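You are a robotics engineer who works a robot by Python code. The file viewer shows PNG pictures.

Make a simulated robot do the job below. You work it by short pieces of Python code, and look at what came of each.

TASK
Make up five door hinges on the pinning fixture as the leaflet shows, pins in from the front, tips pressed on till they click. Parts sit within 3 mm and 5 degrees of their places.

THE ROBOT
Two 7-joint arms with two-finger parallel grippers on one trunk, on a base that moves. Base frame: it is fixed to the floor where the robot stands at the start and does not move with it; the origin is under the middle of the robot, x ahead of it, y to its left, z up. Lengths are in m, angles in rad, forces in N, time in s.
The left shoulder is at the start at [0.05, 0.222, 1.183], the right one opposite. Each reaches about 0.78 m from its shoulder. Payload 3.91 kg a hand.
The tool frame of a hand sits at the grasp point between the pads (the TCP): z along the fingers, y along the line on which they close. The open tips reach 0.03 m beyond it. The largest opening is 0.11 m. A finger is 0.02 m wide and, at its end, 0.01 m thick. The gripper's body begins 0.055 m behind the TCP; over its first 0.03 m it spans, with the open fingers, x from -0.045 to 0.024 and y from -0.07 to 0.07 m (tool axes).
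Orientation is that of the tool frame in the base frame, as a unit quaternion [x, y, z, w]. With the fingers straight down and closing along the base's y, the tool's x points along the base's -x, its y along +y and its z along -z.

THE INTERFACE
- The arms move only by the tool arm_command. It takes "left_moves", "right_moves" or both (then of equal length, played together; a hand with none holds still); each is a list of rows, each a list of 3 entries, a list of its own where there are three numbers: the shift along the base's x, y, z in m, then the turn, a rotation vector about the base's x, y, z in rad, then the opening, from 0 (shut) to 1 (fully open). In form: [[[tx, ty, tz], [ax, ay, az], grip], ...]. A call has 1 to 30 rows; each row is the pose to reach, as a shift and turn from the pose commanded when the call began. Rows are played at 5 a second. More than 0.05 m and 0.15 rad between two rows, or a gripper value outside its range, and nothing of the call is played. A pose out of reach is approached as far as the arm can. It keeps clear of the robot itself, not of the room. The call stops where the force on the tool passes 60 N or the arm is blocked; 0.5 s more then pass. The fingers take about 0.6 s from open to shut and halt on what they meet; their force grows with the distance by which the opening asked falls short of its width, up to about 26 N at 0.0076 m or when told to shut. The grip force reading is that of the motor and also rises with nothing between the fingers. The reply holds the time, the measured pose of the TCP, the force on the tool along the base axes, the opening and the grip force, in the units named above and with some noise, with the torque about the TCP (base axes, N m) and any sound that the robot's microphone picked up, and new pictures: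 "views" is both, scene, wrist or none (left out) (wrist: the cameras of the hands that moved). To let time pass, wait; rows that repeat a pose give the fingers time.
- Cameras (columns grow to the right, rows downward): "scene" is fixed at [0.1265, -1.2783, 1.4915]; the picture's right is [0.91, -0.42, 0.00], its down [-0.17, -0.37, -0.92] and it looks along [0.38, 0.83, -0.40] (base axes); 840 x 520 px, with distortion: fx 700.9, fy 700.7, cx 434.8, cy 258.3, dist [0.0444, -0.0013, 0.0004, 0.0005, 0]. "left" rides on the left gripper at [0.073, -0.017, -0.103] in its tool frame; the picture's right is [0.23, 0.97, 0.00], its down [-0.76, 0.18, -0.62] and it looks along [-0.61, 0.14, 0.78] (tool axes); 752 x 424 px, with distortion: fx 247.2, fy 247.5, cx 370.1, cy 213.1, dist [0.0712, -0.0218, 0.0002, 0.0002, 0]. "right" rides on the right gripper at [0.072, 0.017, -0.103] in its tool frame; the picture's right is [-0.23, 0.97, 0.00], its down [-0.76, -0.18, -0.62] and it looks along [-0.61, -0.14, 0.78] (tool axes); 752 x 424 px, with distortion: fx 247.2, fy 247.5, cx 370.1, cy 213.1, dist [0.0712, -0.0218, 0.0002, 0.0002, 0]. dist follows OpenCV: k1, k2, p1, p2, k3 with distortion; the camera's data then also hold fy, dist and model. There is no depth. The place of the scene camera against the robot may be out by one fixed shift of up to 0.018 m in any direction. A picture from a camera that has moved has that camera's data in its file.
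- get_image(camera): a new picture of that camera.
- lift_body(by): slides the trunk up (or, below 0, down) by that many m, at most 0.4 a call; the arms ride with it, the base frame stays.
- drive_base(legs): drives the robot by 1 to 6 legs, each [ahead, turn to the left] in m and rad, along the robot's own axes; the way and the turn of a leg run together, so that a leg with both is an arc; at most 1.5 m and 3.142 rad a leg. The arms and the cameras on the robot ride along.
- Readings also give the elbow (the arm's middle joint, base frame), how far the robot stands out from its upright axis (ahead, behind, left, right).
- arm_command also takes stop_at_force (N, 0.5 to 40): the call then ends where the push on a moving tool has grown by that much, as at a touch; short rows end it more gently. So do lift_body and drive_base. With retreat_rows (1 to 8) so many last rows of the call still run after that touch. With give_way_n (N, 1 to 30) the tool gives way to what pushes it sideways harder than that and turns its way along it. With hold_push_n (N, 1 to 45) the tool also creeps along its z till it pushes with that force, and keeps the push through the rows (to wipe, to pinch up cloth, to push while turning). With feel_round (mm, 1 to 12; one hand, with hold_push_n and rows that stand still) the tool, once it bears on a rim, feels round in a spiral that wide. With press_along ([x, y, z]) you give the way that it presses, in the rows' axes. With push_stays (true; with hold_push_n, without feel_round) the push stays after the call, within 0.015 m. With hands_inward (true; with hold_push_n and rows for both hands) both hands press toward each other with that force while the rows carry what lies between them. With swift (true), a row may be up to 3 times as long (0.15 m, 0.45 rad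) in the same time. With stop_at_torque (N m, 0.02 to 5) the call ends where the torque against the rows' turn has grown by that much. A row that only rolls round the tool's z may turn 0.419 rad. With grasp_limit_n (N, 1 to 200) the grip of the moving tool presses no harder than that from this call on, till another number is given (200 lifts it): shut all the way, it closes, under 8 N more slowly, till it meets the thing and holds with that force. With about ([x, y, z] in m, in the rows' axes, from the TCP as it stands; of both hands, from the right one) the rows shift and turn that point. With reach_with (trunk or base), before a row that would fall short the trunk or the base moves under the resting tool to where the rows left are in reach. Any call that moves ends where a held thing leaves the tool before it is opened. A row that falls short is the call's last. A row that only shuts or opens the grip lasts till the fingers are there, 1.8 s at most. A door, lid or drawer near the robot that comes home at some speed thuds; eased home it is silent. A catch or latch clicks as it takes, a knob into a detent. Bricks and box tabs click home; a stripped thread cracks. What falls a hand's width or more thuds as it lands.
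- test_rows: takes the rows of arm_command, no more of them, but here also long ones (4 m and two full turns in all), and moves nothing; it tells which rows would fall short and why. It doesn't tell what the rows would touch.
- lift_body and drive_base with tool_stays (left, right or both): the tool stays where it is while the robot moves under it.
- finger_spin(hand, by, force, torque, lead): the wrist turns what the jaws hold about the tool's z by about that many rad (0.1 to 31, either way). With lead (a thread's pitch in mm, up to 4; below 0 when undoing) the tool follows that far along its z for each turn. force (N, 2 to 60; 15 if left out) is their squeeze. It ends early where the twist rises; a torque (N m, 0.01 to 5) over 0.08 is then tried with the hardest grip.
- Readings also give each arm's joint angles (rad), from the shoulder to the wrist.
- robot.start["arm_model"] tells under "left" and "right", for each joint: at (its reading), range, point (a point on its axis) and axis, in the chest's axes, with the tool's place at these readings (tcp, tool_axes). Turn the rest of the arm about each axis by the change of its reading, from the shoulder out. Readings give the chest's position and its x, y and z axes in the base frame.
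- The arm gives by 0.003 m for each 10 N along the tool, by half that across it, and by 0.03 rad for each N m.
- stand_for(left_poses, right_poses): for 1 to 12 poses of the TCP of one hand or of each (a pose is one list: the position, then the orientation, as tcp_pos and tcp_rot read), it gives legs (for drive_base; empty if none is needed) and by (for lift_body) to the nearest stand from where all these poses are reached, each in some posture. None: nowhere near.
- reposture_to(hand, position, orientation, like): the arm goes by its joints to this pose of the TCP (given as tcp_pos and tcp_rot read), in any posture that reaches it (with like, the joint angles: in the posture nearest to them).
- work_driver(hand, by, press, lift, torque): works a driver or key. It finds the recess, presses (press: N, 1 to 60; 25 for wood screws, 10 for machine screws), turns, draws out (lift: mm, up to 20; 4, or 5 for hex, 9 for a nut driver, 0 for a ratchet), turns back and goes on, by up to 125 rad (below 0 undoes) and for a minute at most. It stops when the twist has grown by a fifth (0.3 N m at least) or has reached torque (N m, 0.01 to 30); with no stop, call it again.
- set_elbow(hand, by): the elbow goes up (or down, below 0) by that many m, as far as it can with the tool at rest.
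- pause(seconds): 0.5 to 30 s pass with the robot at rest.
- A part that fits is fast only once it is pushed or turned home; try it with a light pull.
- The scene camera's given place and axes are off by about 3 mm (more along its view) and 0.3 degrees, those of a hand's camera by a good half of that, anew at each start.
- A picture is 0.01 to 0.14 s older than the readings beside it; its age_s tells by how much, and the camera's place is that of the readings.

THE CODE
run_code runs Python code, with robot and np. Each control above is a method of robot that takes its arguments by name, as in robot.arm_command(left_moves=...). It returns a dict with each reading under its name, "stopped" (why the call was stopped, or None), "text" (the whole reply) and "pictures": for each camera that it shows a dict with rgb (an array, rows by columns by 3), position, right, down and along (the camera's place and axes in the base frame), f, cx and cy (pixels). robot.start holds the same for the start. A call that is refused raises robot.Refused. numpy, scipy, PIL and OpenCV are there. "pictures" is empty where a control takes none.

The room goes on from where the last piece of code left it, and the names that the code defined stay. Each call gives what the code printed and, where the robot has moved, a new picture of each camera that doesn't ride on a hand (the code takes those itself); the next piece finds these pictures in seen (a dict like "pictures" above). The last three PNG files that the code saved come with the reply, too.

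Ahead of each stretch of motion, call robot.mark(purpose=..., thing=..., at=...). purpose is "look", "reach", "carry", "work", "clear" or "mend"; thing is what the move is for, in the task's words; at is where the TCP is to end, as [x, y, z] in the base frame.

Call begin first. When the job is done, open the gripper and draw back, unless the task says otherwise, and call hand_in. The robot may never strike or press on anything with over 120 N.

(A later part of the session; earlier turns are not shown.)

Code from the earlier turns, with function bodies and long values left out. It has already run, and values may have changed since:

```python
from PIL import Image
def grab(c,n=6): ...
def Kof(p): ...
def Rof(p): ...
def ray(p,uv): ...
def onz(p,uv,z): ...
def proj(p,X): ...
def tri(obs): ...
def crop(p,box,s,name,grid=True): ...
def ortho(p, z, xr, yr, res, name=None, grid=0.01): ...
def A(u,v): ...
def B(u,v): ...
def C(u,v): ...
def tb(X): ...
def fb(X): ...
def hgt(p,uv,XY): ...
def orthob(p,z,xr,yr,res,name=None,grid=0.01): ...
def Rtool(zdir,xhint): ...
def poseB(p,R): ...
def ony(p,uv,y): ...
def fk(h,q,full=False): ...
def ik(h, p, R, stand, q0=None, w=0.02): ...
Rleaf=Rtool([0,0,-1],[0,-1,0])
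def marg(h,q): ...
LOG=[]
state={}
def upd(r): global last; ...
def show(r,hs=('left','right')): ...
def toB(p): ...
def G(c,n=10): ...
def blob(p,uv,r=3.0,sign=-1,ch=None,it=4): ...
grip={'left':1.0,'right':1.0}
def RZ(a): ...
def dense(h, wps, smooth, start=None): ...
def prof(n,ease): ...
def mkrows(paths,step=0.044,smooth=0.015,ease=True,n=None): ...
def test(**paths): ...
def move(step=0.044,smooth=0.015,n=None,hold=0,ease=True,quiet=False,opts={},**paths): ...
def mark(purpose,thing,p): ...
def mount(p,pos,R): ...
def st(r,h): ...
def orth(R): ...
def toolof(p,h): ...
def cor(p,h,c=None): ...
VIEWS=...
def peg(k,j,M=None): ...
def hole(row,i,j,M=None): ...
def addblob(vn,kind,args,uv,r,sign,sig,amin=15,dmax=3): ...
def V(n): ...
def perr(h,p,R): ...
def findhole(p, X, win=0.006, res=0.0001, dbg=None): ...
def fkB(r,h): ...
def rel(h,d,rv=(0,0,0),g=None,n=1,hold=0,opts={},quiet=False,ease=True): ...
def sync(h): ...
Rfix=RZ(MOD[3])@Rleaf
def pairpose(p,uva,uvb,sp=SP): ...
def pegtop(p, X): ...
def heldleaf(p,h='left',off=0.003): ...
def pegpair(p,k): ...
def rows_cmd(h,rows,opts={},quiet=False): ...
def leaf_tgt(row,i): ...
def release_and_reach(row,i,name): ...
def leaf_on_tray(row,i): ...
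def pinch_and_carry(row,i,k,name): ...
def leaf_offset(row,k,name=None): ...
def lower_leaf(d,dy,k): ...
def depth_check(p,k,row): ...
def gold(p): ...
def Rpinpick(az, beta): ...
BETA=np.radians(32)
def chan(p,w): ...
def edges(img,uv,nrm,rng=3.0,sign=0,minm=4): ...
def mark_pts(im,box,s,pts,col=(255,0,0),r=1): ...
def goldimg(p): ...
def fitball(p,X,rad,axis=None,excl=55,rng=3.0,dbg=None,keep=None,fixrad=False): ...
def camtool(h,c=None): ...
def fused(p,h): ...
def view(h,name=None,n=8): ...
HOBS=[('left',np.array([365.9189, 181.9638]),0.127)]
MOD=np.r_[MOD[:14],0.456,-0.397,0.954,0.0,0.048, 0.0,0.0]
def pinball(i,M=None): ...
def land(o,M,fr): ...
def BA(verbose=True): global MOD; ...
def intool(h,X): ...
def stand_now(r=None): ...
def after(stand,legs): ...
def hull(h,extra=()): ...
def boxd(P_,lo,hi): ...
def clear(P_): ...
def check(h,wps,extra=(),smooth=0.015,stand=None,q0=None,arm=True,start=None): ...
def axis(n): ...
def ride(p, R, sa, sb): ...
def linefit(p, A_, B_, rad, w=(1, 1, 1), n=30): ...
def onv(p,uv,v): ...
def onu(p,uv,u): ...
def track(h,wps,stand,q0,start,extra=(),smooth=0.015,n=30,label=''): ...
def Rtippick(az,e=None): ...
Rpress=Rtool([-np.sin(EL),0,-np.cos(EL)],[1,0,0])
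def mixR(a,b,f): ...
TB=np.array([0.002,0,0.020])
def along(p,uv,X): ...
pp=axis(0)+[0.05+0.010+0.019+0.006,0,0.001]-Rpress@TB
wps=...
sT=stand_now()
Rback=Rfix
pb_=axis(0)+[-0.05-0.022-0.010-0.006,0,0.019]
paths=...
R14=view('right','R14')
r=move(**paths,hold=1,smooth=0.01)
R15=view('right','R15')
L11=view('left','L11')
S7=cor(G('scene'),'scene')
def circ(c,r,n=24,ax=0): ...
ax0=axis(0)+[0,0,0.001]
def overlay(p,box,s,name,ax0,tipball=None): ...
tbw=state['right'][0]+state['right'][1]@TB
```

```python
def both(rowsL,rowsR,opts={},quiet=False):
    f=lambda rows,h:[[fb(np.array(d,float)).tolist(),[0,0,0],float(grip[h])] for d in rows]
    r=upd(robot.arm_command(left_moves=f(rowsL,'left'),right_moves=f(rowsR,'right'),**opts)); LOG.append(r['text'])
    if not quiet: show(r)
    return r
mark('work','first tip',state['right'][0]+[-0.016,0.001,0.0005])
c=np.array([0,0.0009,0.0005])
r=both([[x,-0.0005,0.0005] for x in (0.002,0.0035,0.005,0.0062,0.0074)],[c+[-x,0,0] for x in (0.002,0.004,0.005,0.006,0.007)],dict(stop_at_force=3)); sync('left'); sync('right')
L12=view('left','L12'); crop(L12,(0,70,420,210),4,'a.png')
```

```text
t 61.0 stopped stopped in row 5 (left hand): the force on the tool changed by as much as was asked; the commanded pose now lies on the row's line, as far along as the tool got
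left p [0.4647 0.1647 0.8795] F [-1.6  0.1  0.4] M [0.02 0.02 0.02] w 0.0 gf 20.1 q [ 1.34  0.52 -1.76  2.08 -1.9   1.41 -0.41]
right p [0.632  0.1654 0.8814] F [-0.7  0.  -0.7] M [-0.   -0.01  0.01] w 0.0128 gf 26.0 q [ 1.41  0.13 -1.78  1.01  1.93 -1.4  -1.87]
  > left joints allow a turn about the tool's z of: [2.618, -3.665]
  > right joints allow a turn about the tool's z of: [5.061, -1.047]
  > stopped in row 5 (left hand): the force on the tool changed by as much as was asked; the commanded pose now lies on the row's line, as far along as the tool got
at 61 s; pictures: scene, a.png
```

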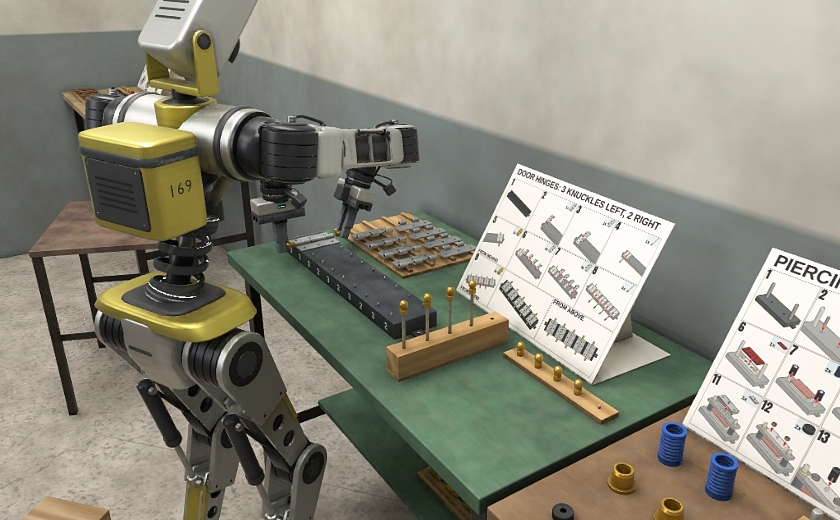

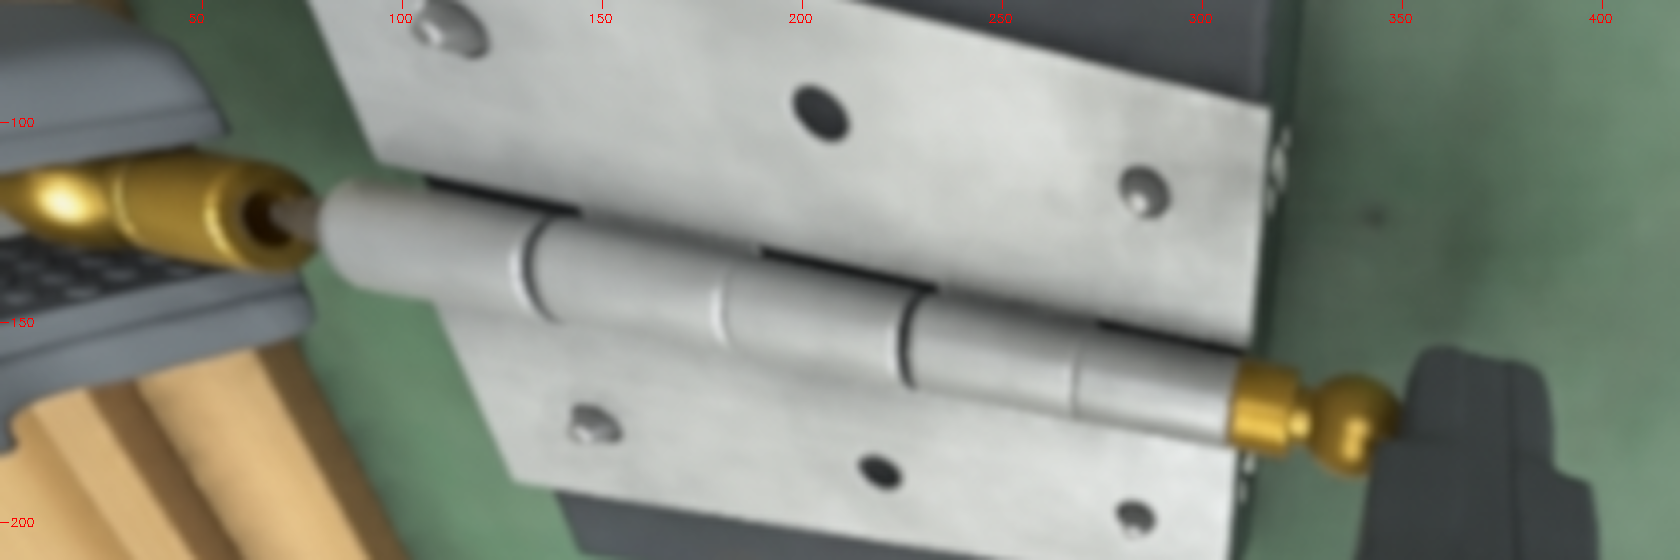

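```python
uR0=state['right'][0][0]; uL0=state['left'][0][0]
r=rows_cmd('right',[([-x,0,0],[0,0,0],None) for x in (0.002,0.004,0.0055,0.007,0.0085,0.010,0.011)],dict(stop_at_force=6),quiet=True); show(r); sync('left'); sync('right')
print('right moved',state['right'][0][0]-uR0,'left',state['left'][0][0]-uL0)
L13=view('left','L13'); crop(L13,(0,70,420,210),4,'a.png')
S8=cor(G('scene'),'scene'); crop(S8,(275,215,365,260),16,'c.png');
```

```text
t 62.9 stopped None
left p [0.4646 0.1652 0.878 ] F [-3.  -0.2  0.1] M [-0.02  0.05  0.05] w 0.0 gf 20.1 q [ 1.33  0.52 -1.76  2.08 -1.9   1.41 -0.41]
right p [0.622  0.1649 0.8818] F [ 2.4 -0.5 -0.6] M [ 0.   -0.03  0.09] w 0.0128 gf 25.5 q [ 1.41  0.14 -1.78  1.07  1.92 -1.38 -1.83]
  > right joints allow a turn about the tool's z of: [5.061, -1.222]
  > heard: snap
right moved -0.00954722064881941 left -0.00013403799660544058
at 63 s; pictures: scene, a.png, c.png
```

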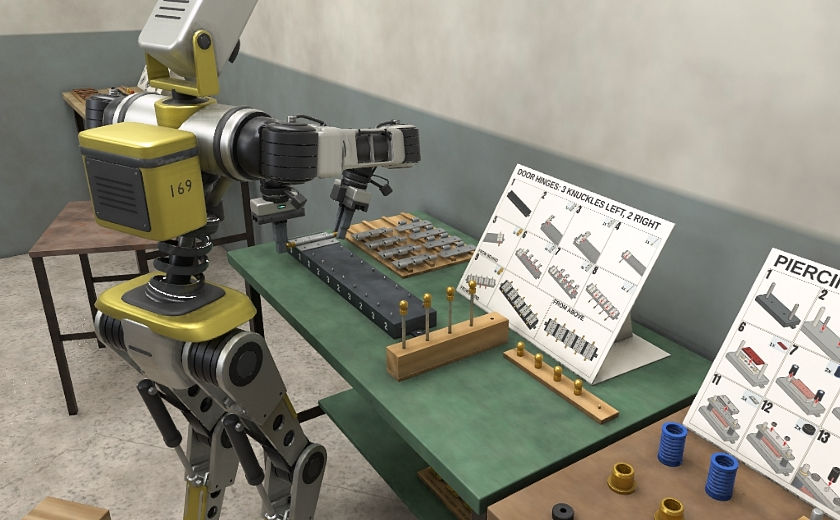

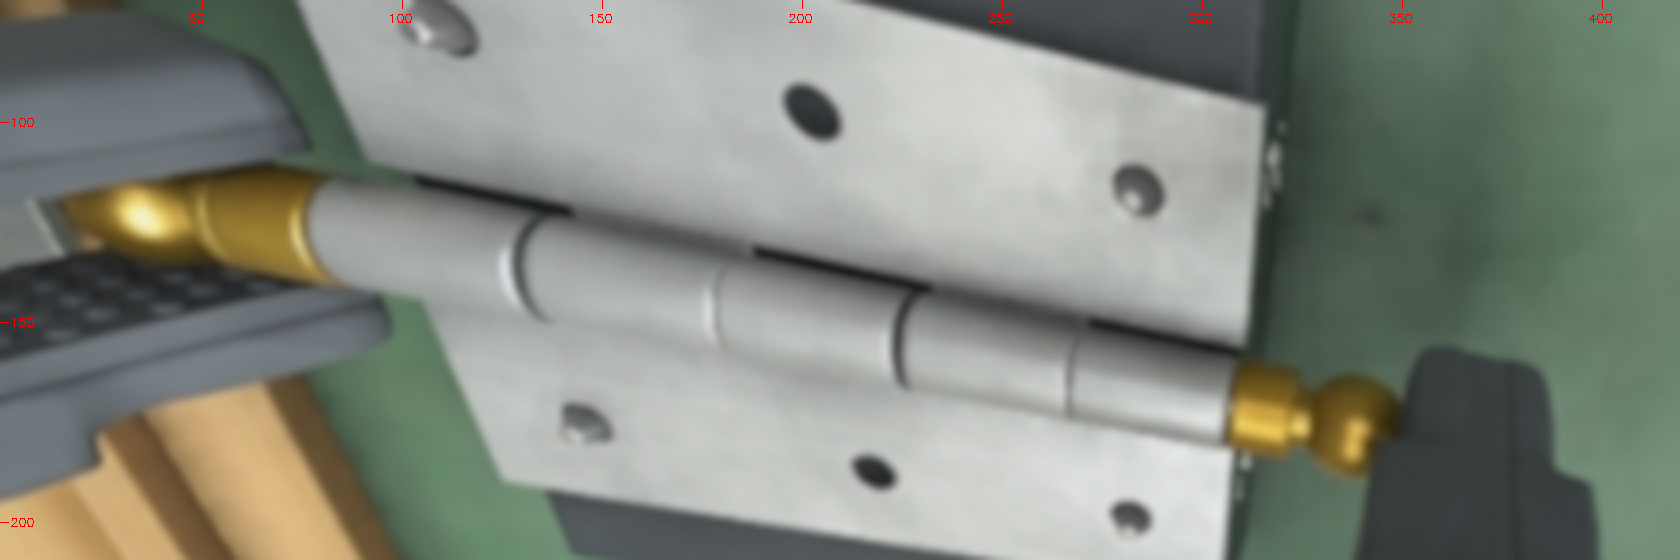

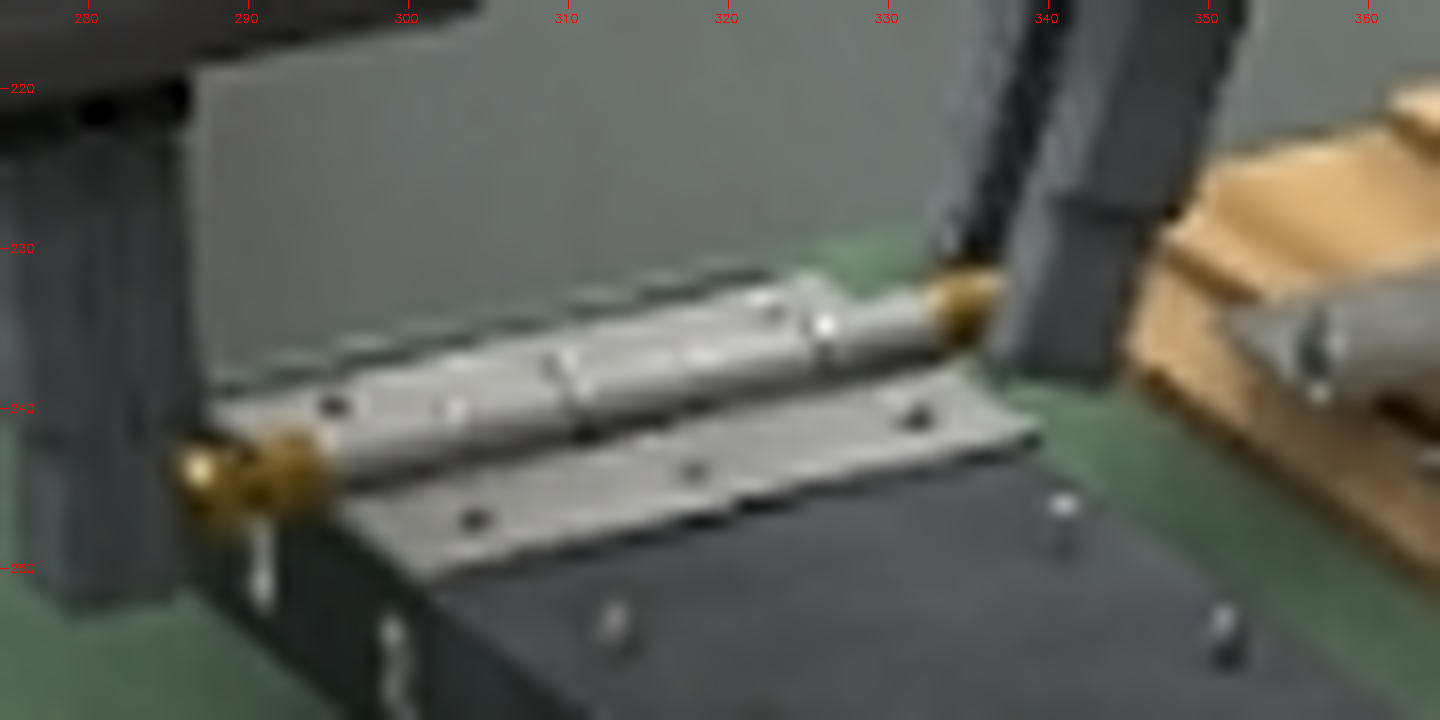

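```python
mark('work','first tip',state['right'][0]+[0.002,0,0])
uR1=state['right'][0][0]
r=rows_cmd('right',[([x,0,0],[0,0,0],None) for x in (0.001,0.002,0.003)]+[([0.003,0,0],[0,0,0],None)]*2,dict(stop_at_force=9),quiet=True); show(r); sync('left'); sync('right')
print('right moved',state['right'][0][0]-uR1)
L14=view('left','L14'); crop(L14,(0,70,420,210),4,'a.png');
```

```text
t 64.2 stopped None
left p [0.4651 0.1654 0.8782] F [-0.8  1.1 -1.1] M [ 0.01  0.01 -0.05] w 0.0 gf 19.4 q [ 1.33  0.52 -1.76  2.08 -1.9   1.41 -0.41]
right p [0.6232 0.1665 0.8802] F [-1.3 -0.8 -0.9] M [-0.04  0.02  0.07] w 0.0128 gf 26.7 q [ 1.41  0.14 -1.77  1.06  1.92 -1.39 -1.84]
  > right joints allow a turn about the tool's z of: [5.061, -1.047]
right moved 0.00041155122578273584
at 64 s; pictures: scene, a.png
```

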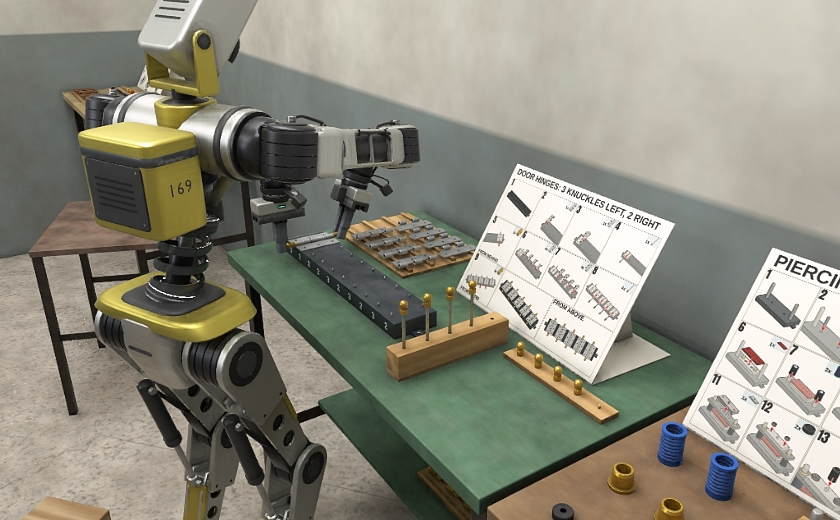

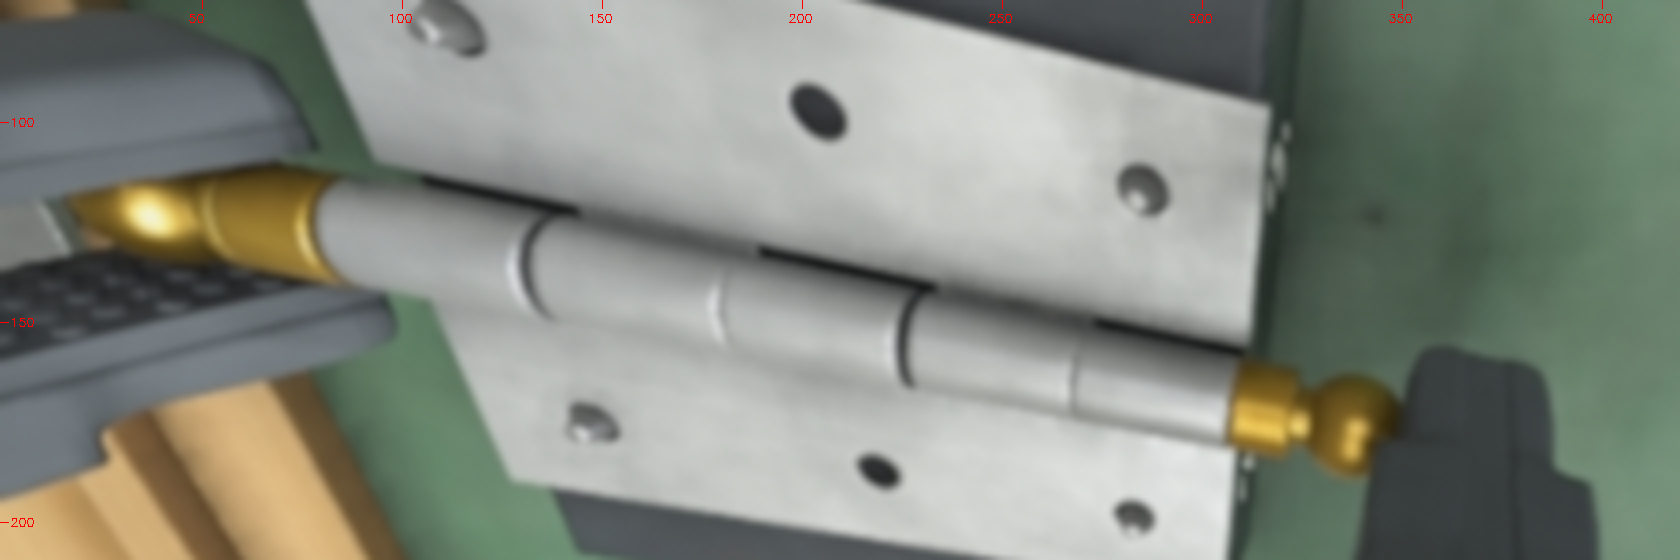

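```python
r=rows_cmd('right',[([0.002,0,0],[0,0,0],None)]*3,quiet=True); show(r); sync('left'); sync('right')
print('right moved',state['right'][0][0]-uR1)
L15=view('left','L15'); crop(L15,(0,70,420,210),4,'a.png');
```

```text
t 64.8 stopped None
left p [0.4649 0.1651 0.8783] F [0.5 1.  0.1] M [-0.02  0.    0.02] w 0.0 gf 20.6 q [ 1.33  0.52 -1.76  2.08 -1.9   1.41 -0.41]
right p [0.6237 0.1665 0.8798] F [-6.  -1.5 -0.9] M [-0.01  0.14  0.1 ] w 0.0128 gf 25.8 q [ 1.4   0.13 -1.77  1.04  1.93 -1.39 -1.85]
  > right joints allow a turn about the tool's z of: [5.061, -1.047]
right moved 0.0008673311180261711
at 65 s; pictures: scene, a.png
```

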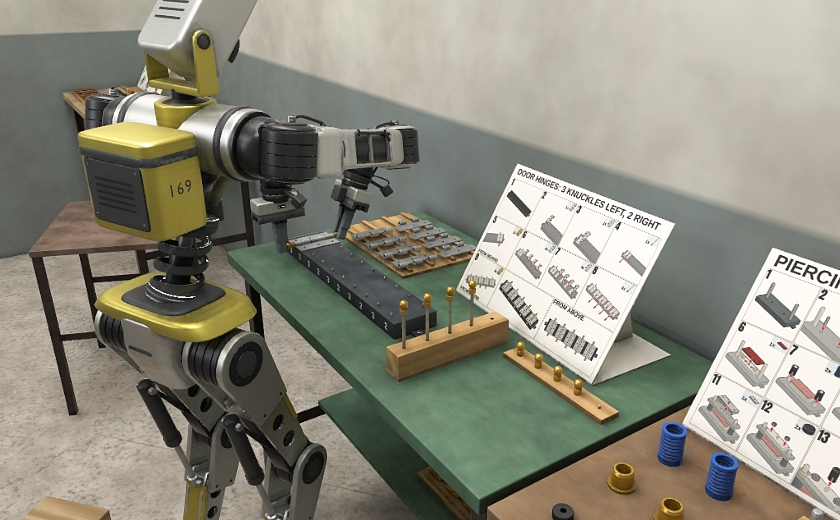

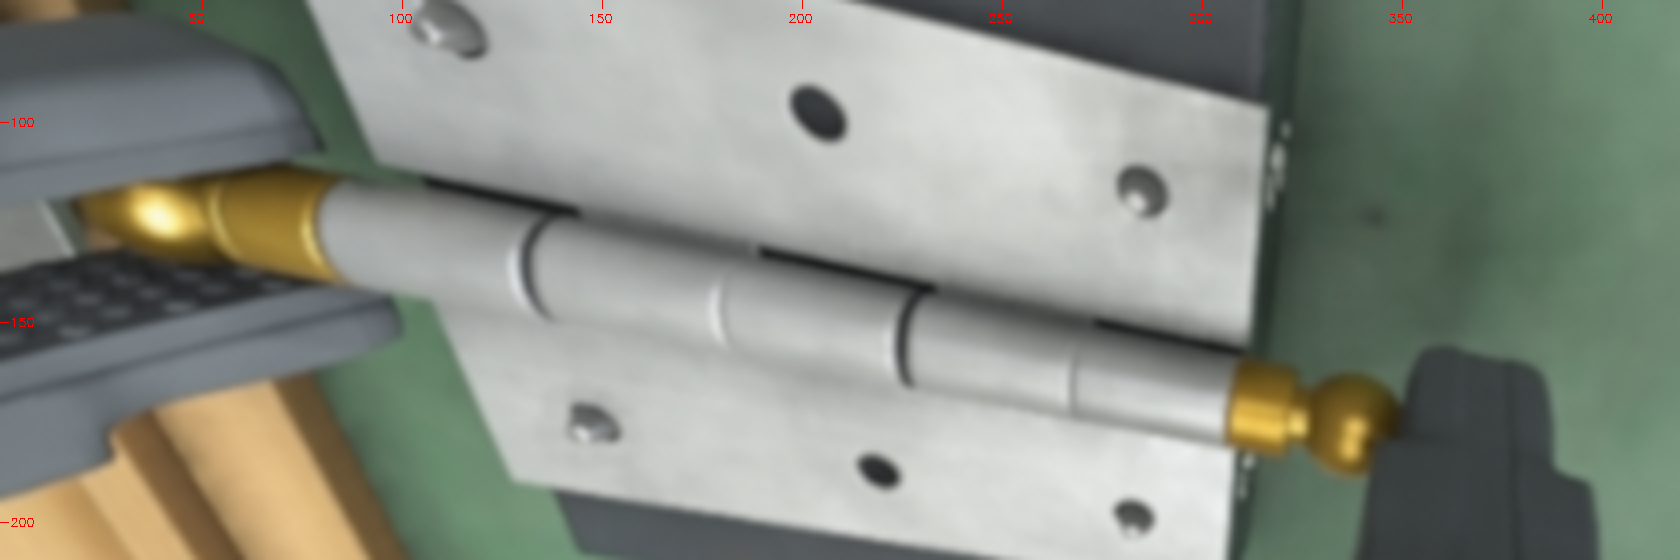

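```python
mark('clear','first tip',state['right'][0]+[0.01,0,0.13])
r=upd(robot.arm_command(left_moves=[[fb(np.array([-0.003,0,0])).tolist(),[0,0,0],0.0]],right_moves=[[fb(np.array([-0.003,0,0])).tolist(),[0,0,0],0.22]])); grip['right']=0.22
sync('left'); sync('right'); pl,Rl_=state['left']; pr,Rr_=state['right']
paths=dict(left=[(pl+[-0.006,0,0.03],None,0.0),(pl+[-0.006,0,0.07],None,0.6)],right=[(pr+[0.008,0,0.03],None,None),(pr+[0.0,-0.01,0.15],None,None)])
r=move(**paths,smooth=0.006); sync('left'); sync('right')
L16=view('left','L16'); crop(L16,(80,20,420,210),4,'a.png')
S8=cor(G('scene'),'scene'); crop(S8,(275,215,365,260),16,'c.png');
sT=stand_now(); sL=after(sT,[[0,-0.755]])
for h in ('left','right'):
    best={}
    for a in np.linspace(0,-0.755,20):
        p,R=ride(*state[h],after(sT,[[0,a]]),sT)
        for k,v in clear(p+hull(h)@R.T).items(): best[k]=min(best.get(k,9),round(float(v),3))
    print(h,best,p)
```

```text
t 67.1 stopped None
left p [0.4555 0.1639 0.9493] F [-0.1  0.   0.3] M [-0.02  0.   -0.02] w 0.066 gf 0.1 q [ 1.46  0.55 -1.64  2.2  -1.73  1.52 -0.37]
right p [0.6235 0.1557 1.033 ] F [-0.3  0.1 -0.4] M [ 0.01  0.04 -0.02] w 0.024 gf 0.1 q [ 1.67  0.23 -1.66  1.23  2.06 -1.59 -1.7 ]
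  > left joints allow a turn about the tool's z of: [2.618, -3.491]
  > right joints allow a turn about the tool's z of: [5.061, -1.396]
left {'leaflet': 0.22, 'block': 0.287, 'fixture': 0.053, 'table': 0.097, 'pins': 0.258} [ 0.5245 -0.0572  0.9492]
right {'leaflet': 0.089, 'block': 0.223, 'fixture': 0.137, 'table': 0.179, 'pins': 0.174} [ 0.6415 -0.1783  1.0329]
at 67 s; pictures: scene, a.png, c.png
```

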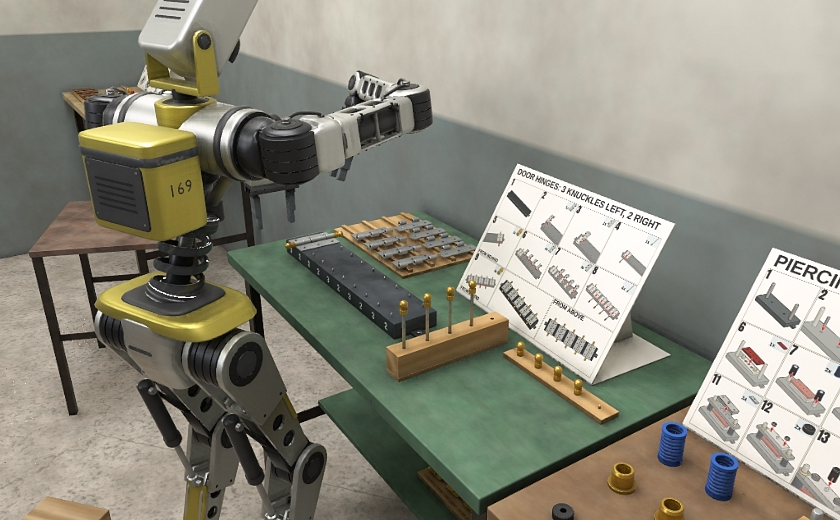

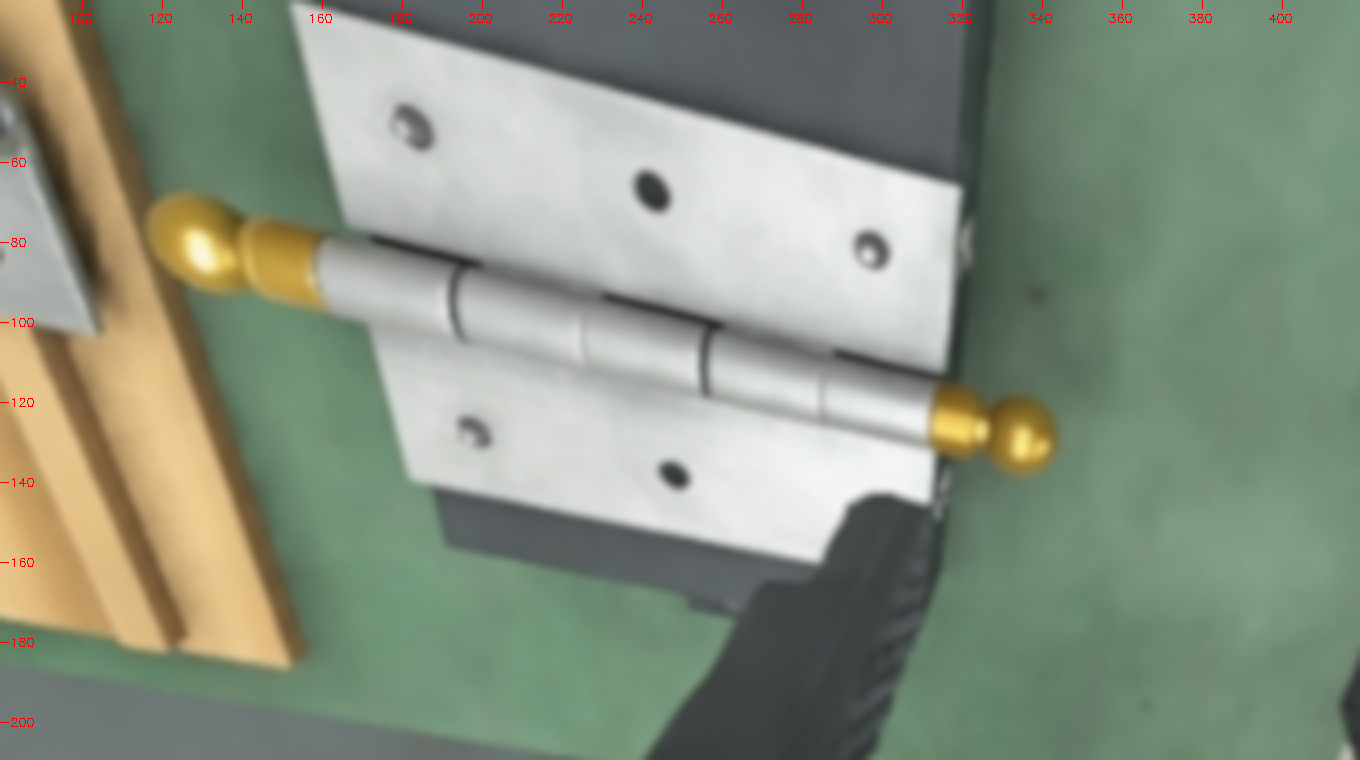

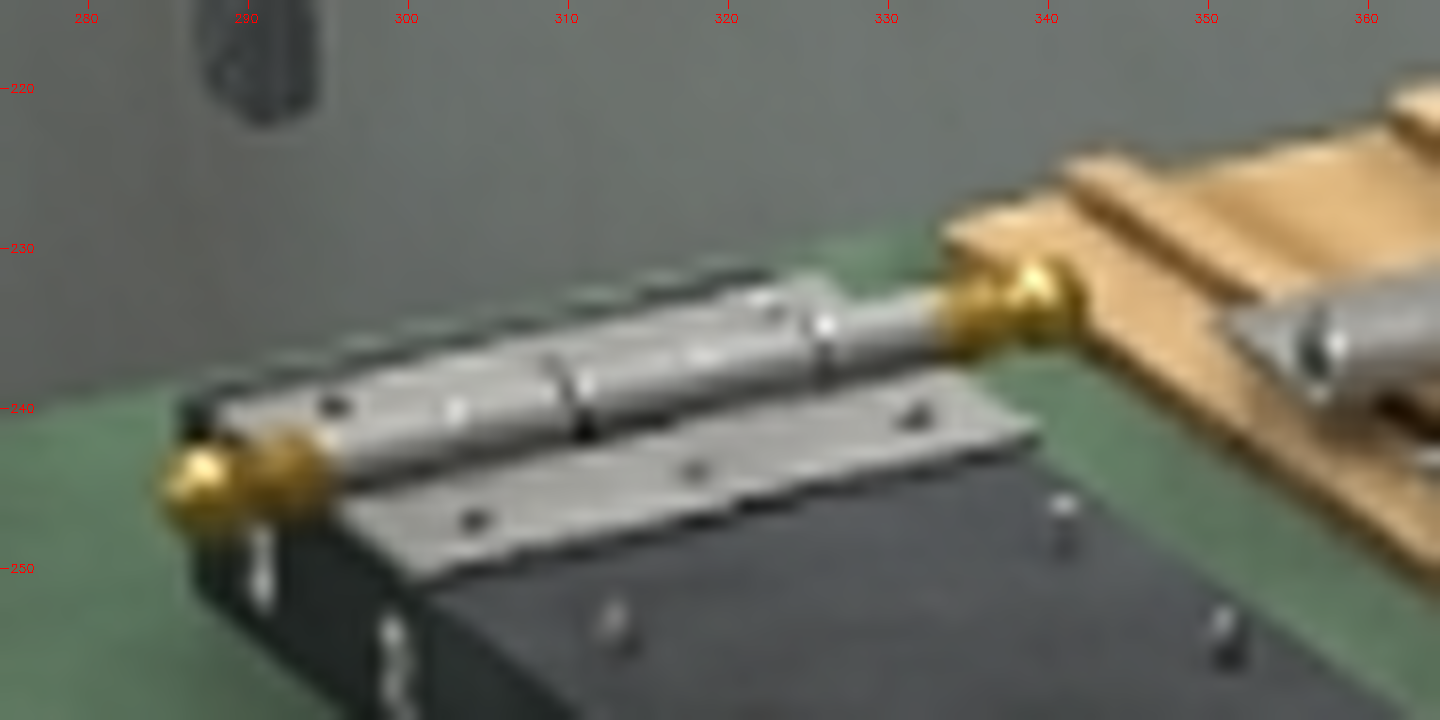

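```python
t=leaf_tgt(0,1); mark('reach','second 3-knuckle leaf',t)
r=upd(robot.drive_base(legs=[[0.0,-0.755]])); sync('left'); sync('right'); sL=stand_now(); print(np.round(sL,3),r['stopped'])
Rt=RZ(MOD[10])@Rleaf; park=np.array([0.60,-0.52,1.04])
paths=dict(left=[(t+[-0.02,-0.02,0.07],Rt,1.0),(t+[0,0,0.05],Rt,1.0),(t+[0,0,0.016],Rt,1.0)],right=[(park,Rpinpick(np.pi/2,BETA),0.3)])
check('left',paths['left']); check('right',paths['right'])
m=mkrows(paths,smooth=0.009); p0=state['left'][0]
for dz in (0.008,0.0):
    m['left_moves'].append([fb(t+[0,0,dz]-p0).tolist(),m['left_moves'][-1][1],1.0]); m['right_moves'].append(m['right_moves'][-1])
tr=robot.test_rows(**m)['text']; print(tr)
if 'every row is in reach' in tr:
    r=upd(robot.arm_command(**m)); grip['left']=1.0; grip['right']=0.3; show(r); sync('left'); sync('right'); print(perr('left',t,Rt))
    d,ya,p=leaf_on_tray(0,1); print('leaf in tool',d*1000,np.degrees(ya)); crop(p,(200,0,560,260),3,'a.png')
    print('held leaf centre in tool (old picture)',[ (lambda c,d:(c['position']+d*0.126/d[2])*1000)(camtool('left'),ray(camtool('left'),HOBS[0][1])[0])])
```

```text
[ 0.21  -0.034 -0.296  1.188] None
{'leaflet': 0.217, 'block': 0.287, 'fixture': 0.043, 'table': 0.026, 'pins': 0.259, 'arm-leaflet': 0.28, 'arm-block': 0.357, 'arm-fixture': 0.172, 'arm-table': 0.187, 'arm-pins': 0.319} ik err 0.0
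q min [ 1.34  0.55 -1.68  1.75 -1.73  1.27 -0.68] max [ 1.45  1.21 -1.63  2.21 -1.68  1.52 -0.37] end elbow [0.52 0.38 1.16]
{'leaflet': 0.11, 'block': 0.134, 'fixture': 0.137, 'table': 0.179, 'pins': 0.044, 'arm-leaflet': 0.148, 'arm-block': 0.275, 'arm-fixture': 0.285, 'arm-table': 0.318, 'arm-pins': 0.185} ik err 0.0
q min [ 1.64  0.23 -1.66  0.91  2.06 -1.71 -1.79] max [ 1.67  0.88 -1.65  1.33  2.17 -1.58 -1.66] end elbow [ 0.33 -0.53  1.2 ]
every row is in reach
t 72.4 stopped None
left p [0.7097 0.1817 0.8642] F [-0.6  0.6 -0.2] M [-0.03  0.02  0.01] w 0.1099 gf 0.0 q [ 1.3   1.18 -1.67  1.74 -1.74  1.25 -0.69]
right p [ 0.5985 -0.5198  1.04  ] F [-0.3 -0.4  0. ] M [-0.   -0.01  0.02] w 0.0326 gf 0.1 q [ 1.64  0.88 -1.65  0.92  2.16 -1.71 -1.78]
  > left joints allow a turn about the tool's z of: [2.269, -3.665]
  > right joints allow a turn about the tool's z of: [4.887, -1.222]
(array([-1.09,  0.78,  1.71]), array([-0.19,  0.05, -0.14]))
leaf in tool [  2.0246   1.7115 -26.0265] 0.2597697851853658
held leaf centre in tool (old picture) [array([-1.7512, -0.1233, 21.9622])]
at 72 s; pictures: scene, a.png
```

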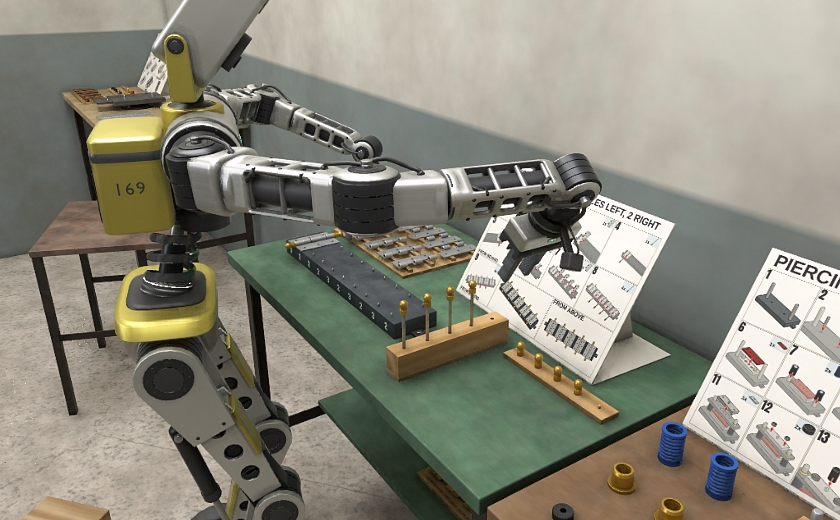

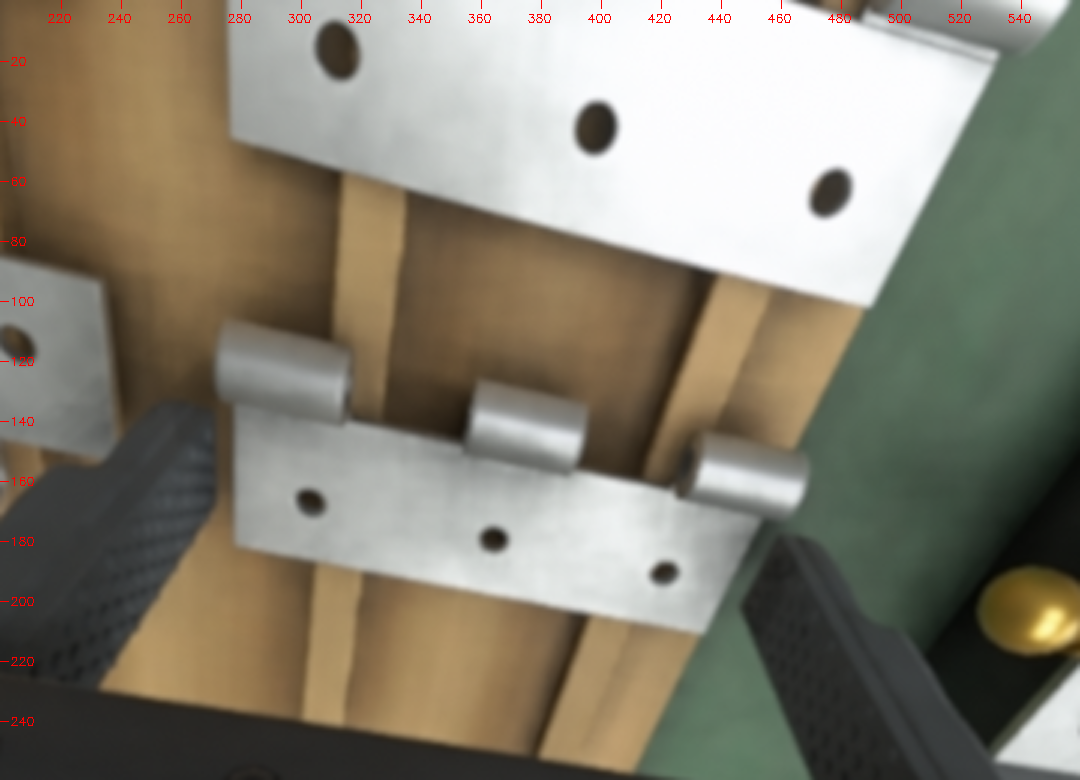

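```python
p5=V('L5'); X5,y5=pairpose(p5,(422.873,193.2672),(305.0167,169.4574)); tp5,R5_=toolof(*VIEWS['L5'])
HELD=(X5-tp5); print(HELD*1000,np.degrees(y5-np.arctan2(-R5_[1,1],-R5_[0,1]))); HELD[1]=0; HELD[0]=0.0
def leaf_on_tray(row,i):
    p=view('left'); uvs=[proj(p,findhole(p,hole(row,i,j))[0])[0] for j in (-1,1)]
    X,ya=pairpose(p,*uvs); tp,RR=state['left']
    return X-tp,ya-np.arctan2(-RR[1,1],-RR[0,1]),p
def heldleaf(p,h='left',off=0.003):
    c=state[h][0]+HELD+np.array([0,off,0])
    uvs=[proj(p,findhole(p,c+[j*0.036,0,0])[0])[0] for j in (-1,0,1)]
    X,ya=pairpose(p,uvs[0],uvs[2]); return X,ya,uvs
def leaf_offset(row,k,name=None):
    p=view('left',name); Xl,yl,uvs=heldleaf(p,off=-0.003 if row else 0.003)
    Xp,yp,info=pegpair(p,k+1); Xt=Xp+RZ(yp)@np.array([0,0.05,0])
    print('shift',((Xt-Xl)*1000).round(2),'yaw',round(np.degrees(yp-yl),2),'contrast',info[2:],'peg vs map',((Xp-peg(k+1,0))*1000).round(1),'leaf in tool',((Xl-state['left'][0])*1000).round(1))
    return Xt-Xl,yp-yl,p
def depth_check(p,k,row):
    Xp,yp,info=pegpair(p,k+1); dz=(state['left'][0][2]+HELD[2]-Xp[2])*1000; print('leaf top against peg tops, mm',round(dz,1)); return dz
Rfix=RZ(MOD[3])@Rleaf
if pinch_and_carry(0,1,2,'second 3-knuckle leaf'):
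    d,dy,p=leaf_offset(0,2); crop(p,(200,0,560,260),3,'a.png')
```

```text
[ -0.163    2.7016 -23.5755] 0.03748009746460922
leaf offset [ 1.15 -1.08 -1.44] 0.18
width 0.0995 22.6 [-0.3, -0.2, 0.9]
t 75.3 stopped None
left p [0.5497 0.0871 0.8954] F [ 0.1 -0.  -1.1] M [ 0.07 -0.01 -0.01] w 0.0996 gf 22.9 q [ 1.28  1.12 -1.69  2.37 -1.94  1.4   0.01]
  > left joints allow a turn about the tool's z of: [2.967, -2.967]
(array([ 1.98, -0.34,  0.08]), array([ 0.23, -0.06, -0.08]))
shift [ -1.34  -0.86 -12.47] yaw 0.01 contrast (149, 159) peg vs map [ 0.6 -0.8 -0.7] leaf in tool [ -0.1   3.5 -23.2]
at 75 s; pictures: scene, a.png
```

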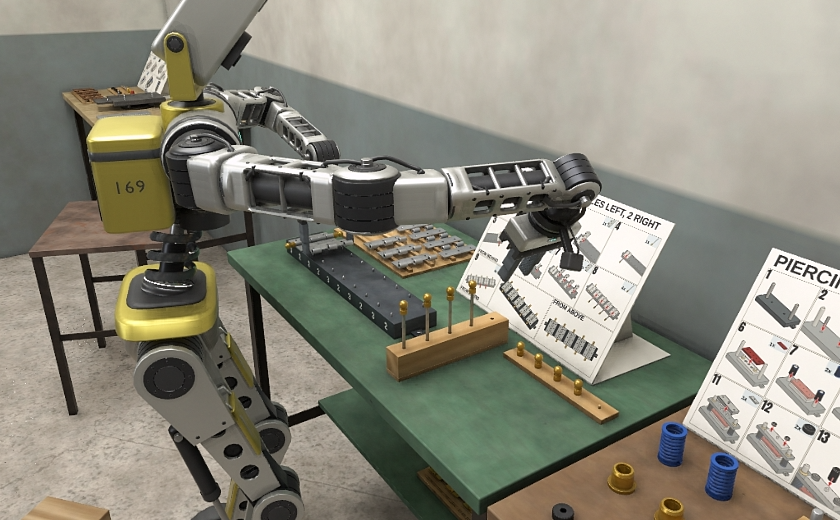

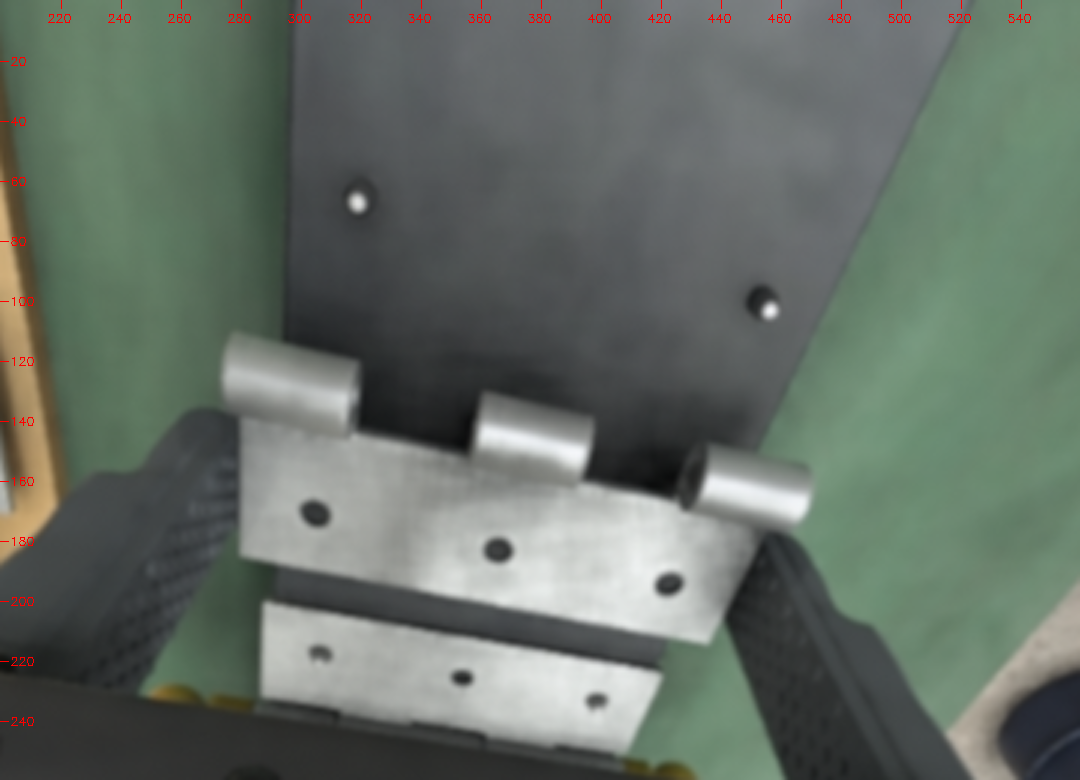

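```python
def seat(d,dy,k,row,name='a.png'):
    if np.abs(d[:2]).max()>0.005 or abs(dy)>0.02 or not(-0.017<d[2]<-0.008): print('ODD OFFSET'); return False
    p=lower_leaf(d,dy,k); dz=depth_check(p,k,row); crop(p,(230,90,500,260),3,name); return dz<-1.8
if seat(d,dy,2,0):
    release_and_reach(0,2,'third 3-knuckle leaf')
    if pinch_and_carry(0,2,4,'third 3-knuckle leaf'):
        d,dy,p=leaf_offset(0,4); crop(p,(200,0,560,260),3,'b.png')
```

```text
stopped stopped in row 5 (left hand):  F [ 0.9 -0.2  0.9] M [0.05, 0.0, -0.02]
leaf top against peg tops, mm -4.1
t 79.9 stopped None
left p [0.7088 0.1129 0.861 ] F [0.4 0.8 0.6] M [-0.01  0.01 -0.01] w 0.1102 gf 0.1 q [ 1.29  0.99 -1.66  1.71 -1.77  1.28 -0.52]
  > left joints allow a turn about the tool's z of: [2.443, -3.491]
(array([-1.19,  0.19, -1.15]), array([0.08, 0.22, 0.18]))
leaf offset [ 0.71 -0.52  0.82] -0.27
width 0.0996 22.3 [0.0, 0.3, -0.6]
t 82.6 stopped None
left p [ 0.5473 -0.0122  0.8975] F [ 0.5 -0.2 -0.5] M [-0.03  0.01  0.  ] w 0.0997 gf 22.7 q [ 1.3   0.72 -1.68  2.19 -1.9   1.46  0.23]
  > left joints allow a turn about the tool's z of: [3.316, -2.967]
(array([-0.07,  0.28,  1.15]), array([-0.01, -0.07, -0.13]))
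shift [ -0.24   0.66 -13.11] yaw -0.51 contrast (144, 138) peg vs map [-0.3  0.5 -0.4] leaf in tool [ -0.    2.6 -23.4]
at 83 s; pictures: scene, a.png, b.png
```

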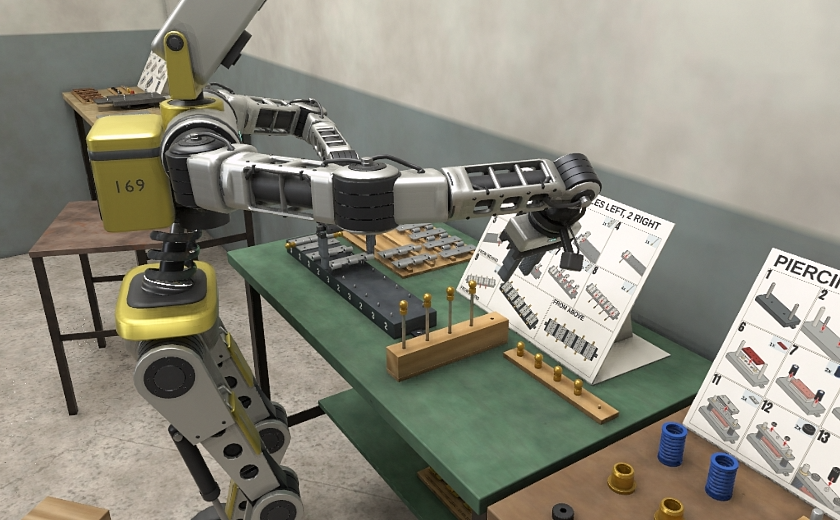

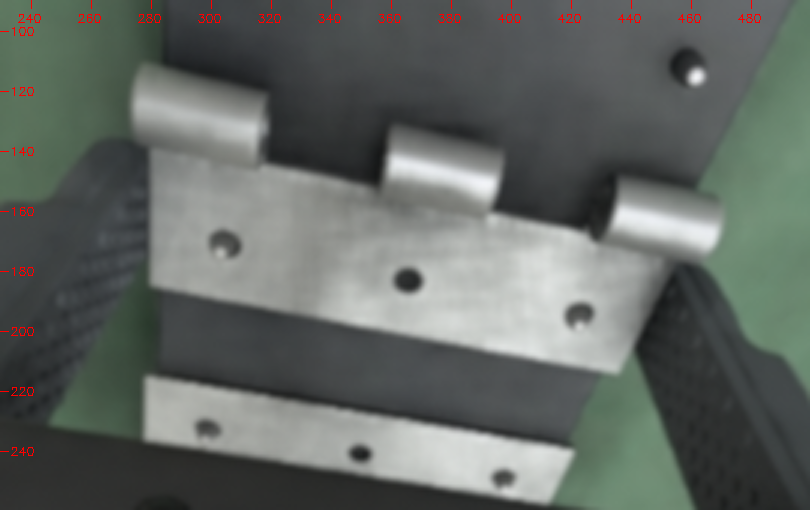

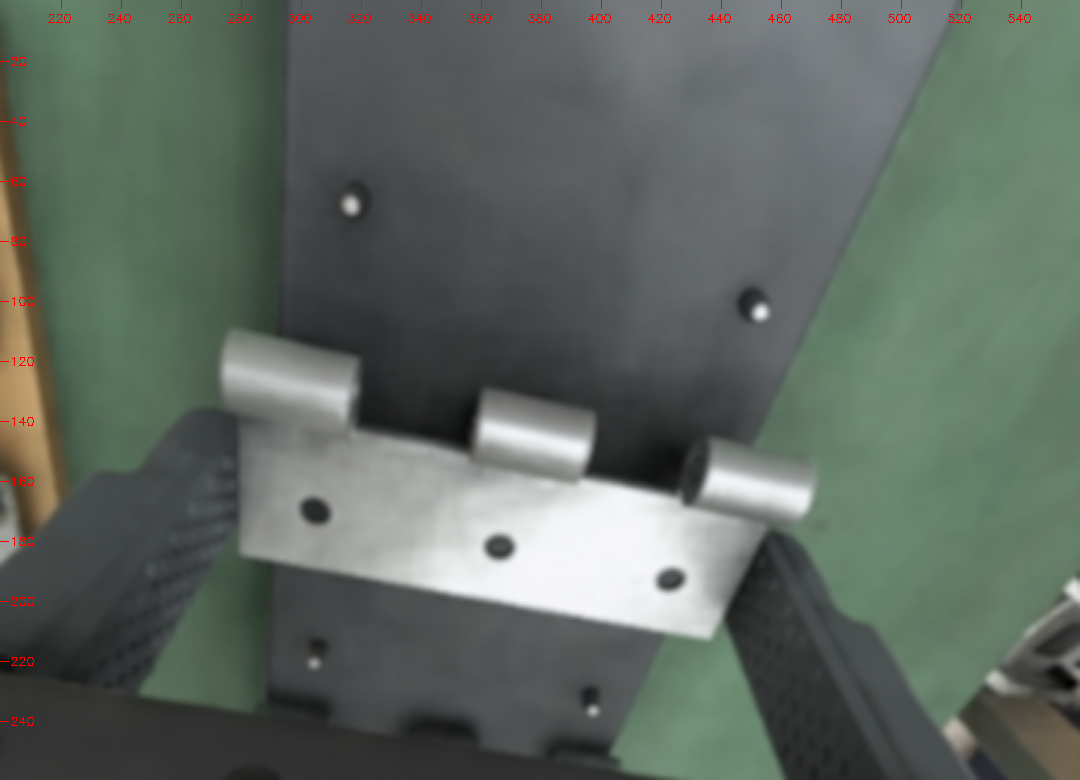

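```python
if seat(d,dy*0.8,4,0):
    release_and_reach(0,3,'fourth 3-knuckle leaf')
    if pinch_and_carry(0,3,6,'fourth 3-knuckle leaf'):
        d,dy,p=leaf_offset(0,6); crop(p,(200,0,560,260),3,'b.png')
```

```text
stopped None F [-0.1 -0.4  0.7] M [0.02, 0.06, 0.01]
leaf top against peg tops, mm -3.9
t 86.8 stopped None
left p [0.7119 0.0445 0.8638] F [ 0.1 -0.8 -0.4] M [ 0.01 -0.01  0.03] w 0.11 gf 0.1 q [ 1.29  0.8  -1.64  1.64 -1.79  1.32 -0.41]
  > left joints allow a turn about the tool's z of: [2.618, -3.491]
(array([ 1.98, -0.28,  1.01]), array([ 0.13,  0.14, -0.26]))
leaf offset [-1.07  0.56 -0.98] 0.15
width 0.0998 23.2 [0.3, 0.7, 0.1]
t 89.8 stopped None
left p [ 0.5456 -0.1136  0.8956] F [-0.1  0.7 -0.9] M [ 0.02  0.01 -0.01] w 0.0999 gf 23.1 q [ 1.31  0.37 -1.66  1.92 -1.86  1.48  0.29]
  > left joints allow a turn about the tool's z of: [3.316, -2.967]
(array([-1.84, -0.3 , -0.2 ]), array([-0.12,  0.17, -0.23]))
shift [  1.85  -1.13 -12.89] yaw 0.08 contrast (153, 154) peg vs map [-0.3 -0.8 -1.1] leaf in tool [ -0.3   3.7 -22.9]
at 90 s; pictures: scene, a.png, b.png
```

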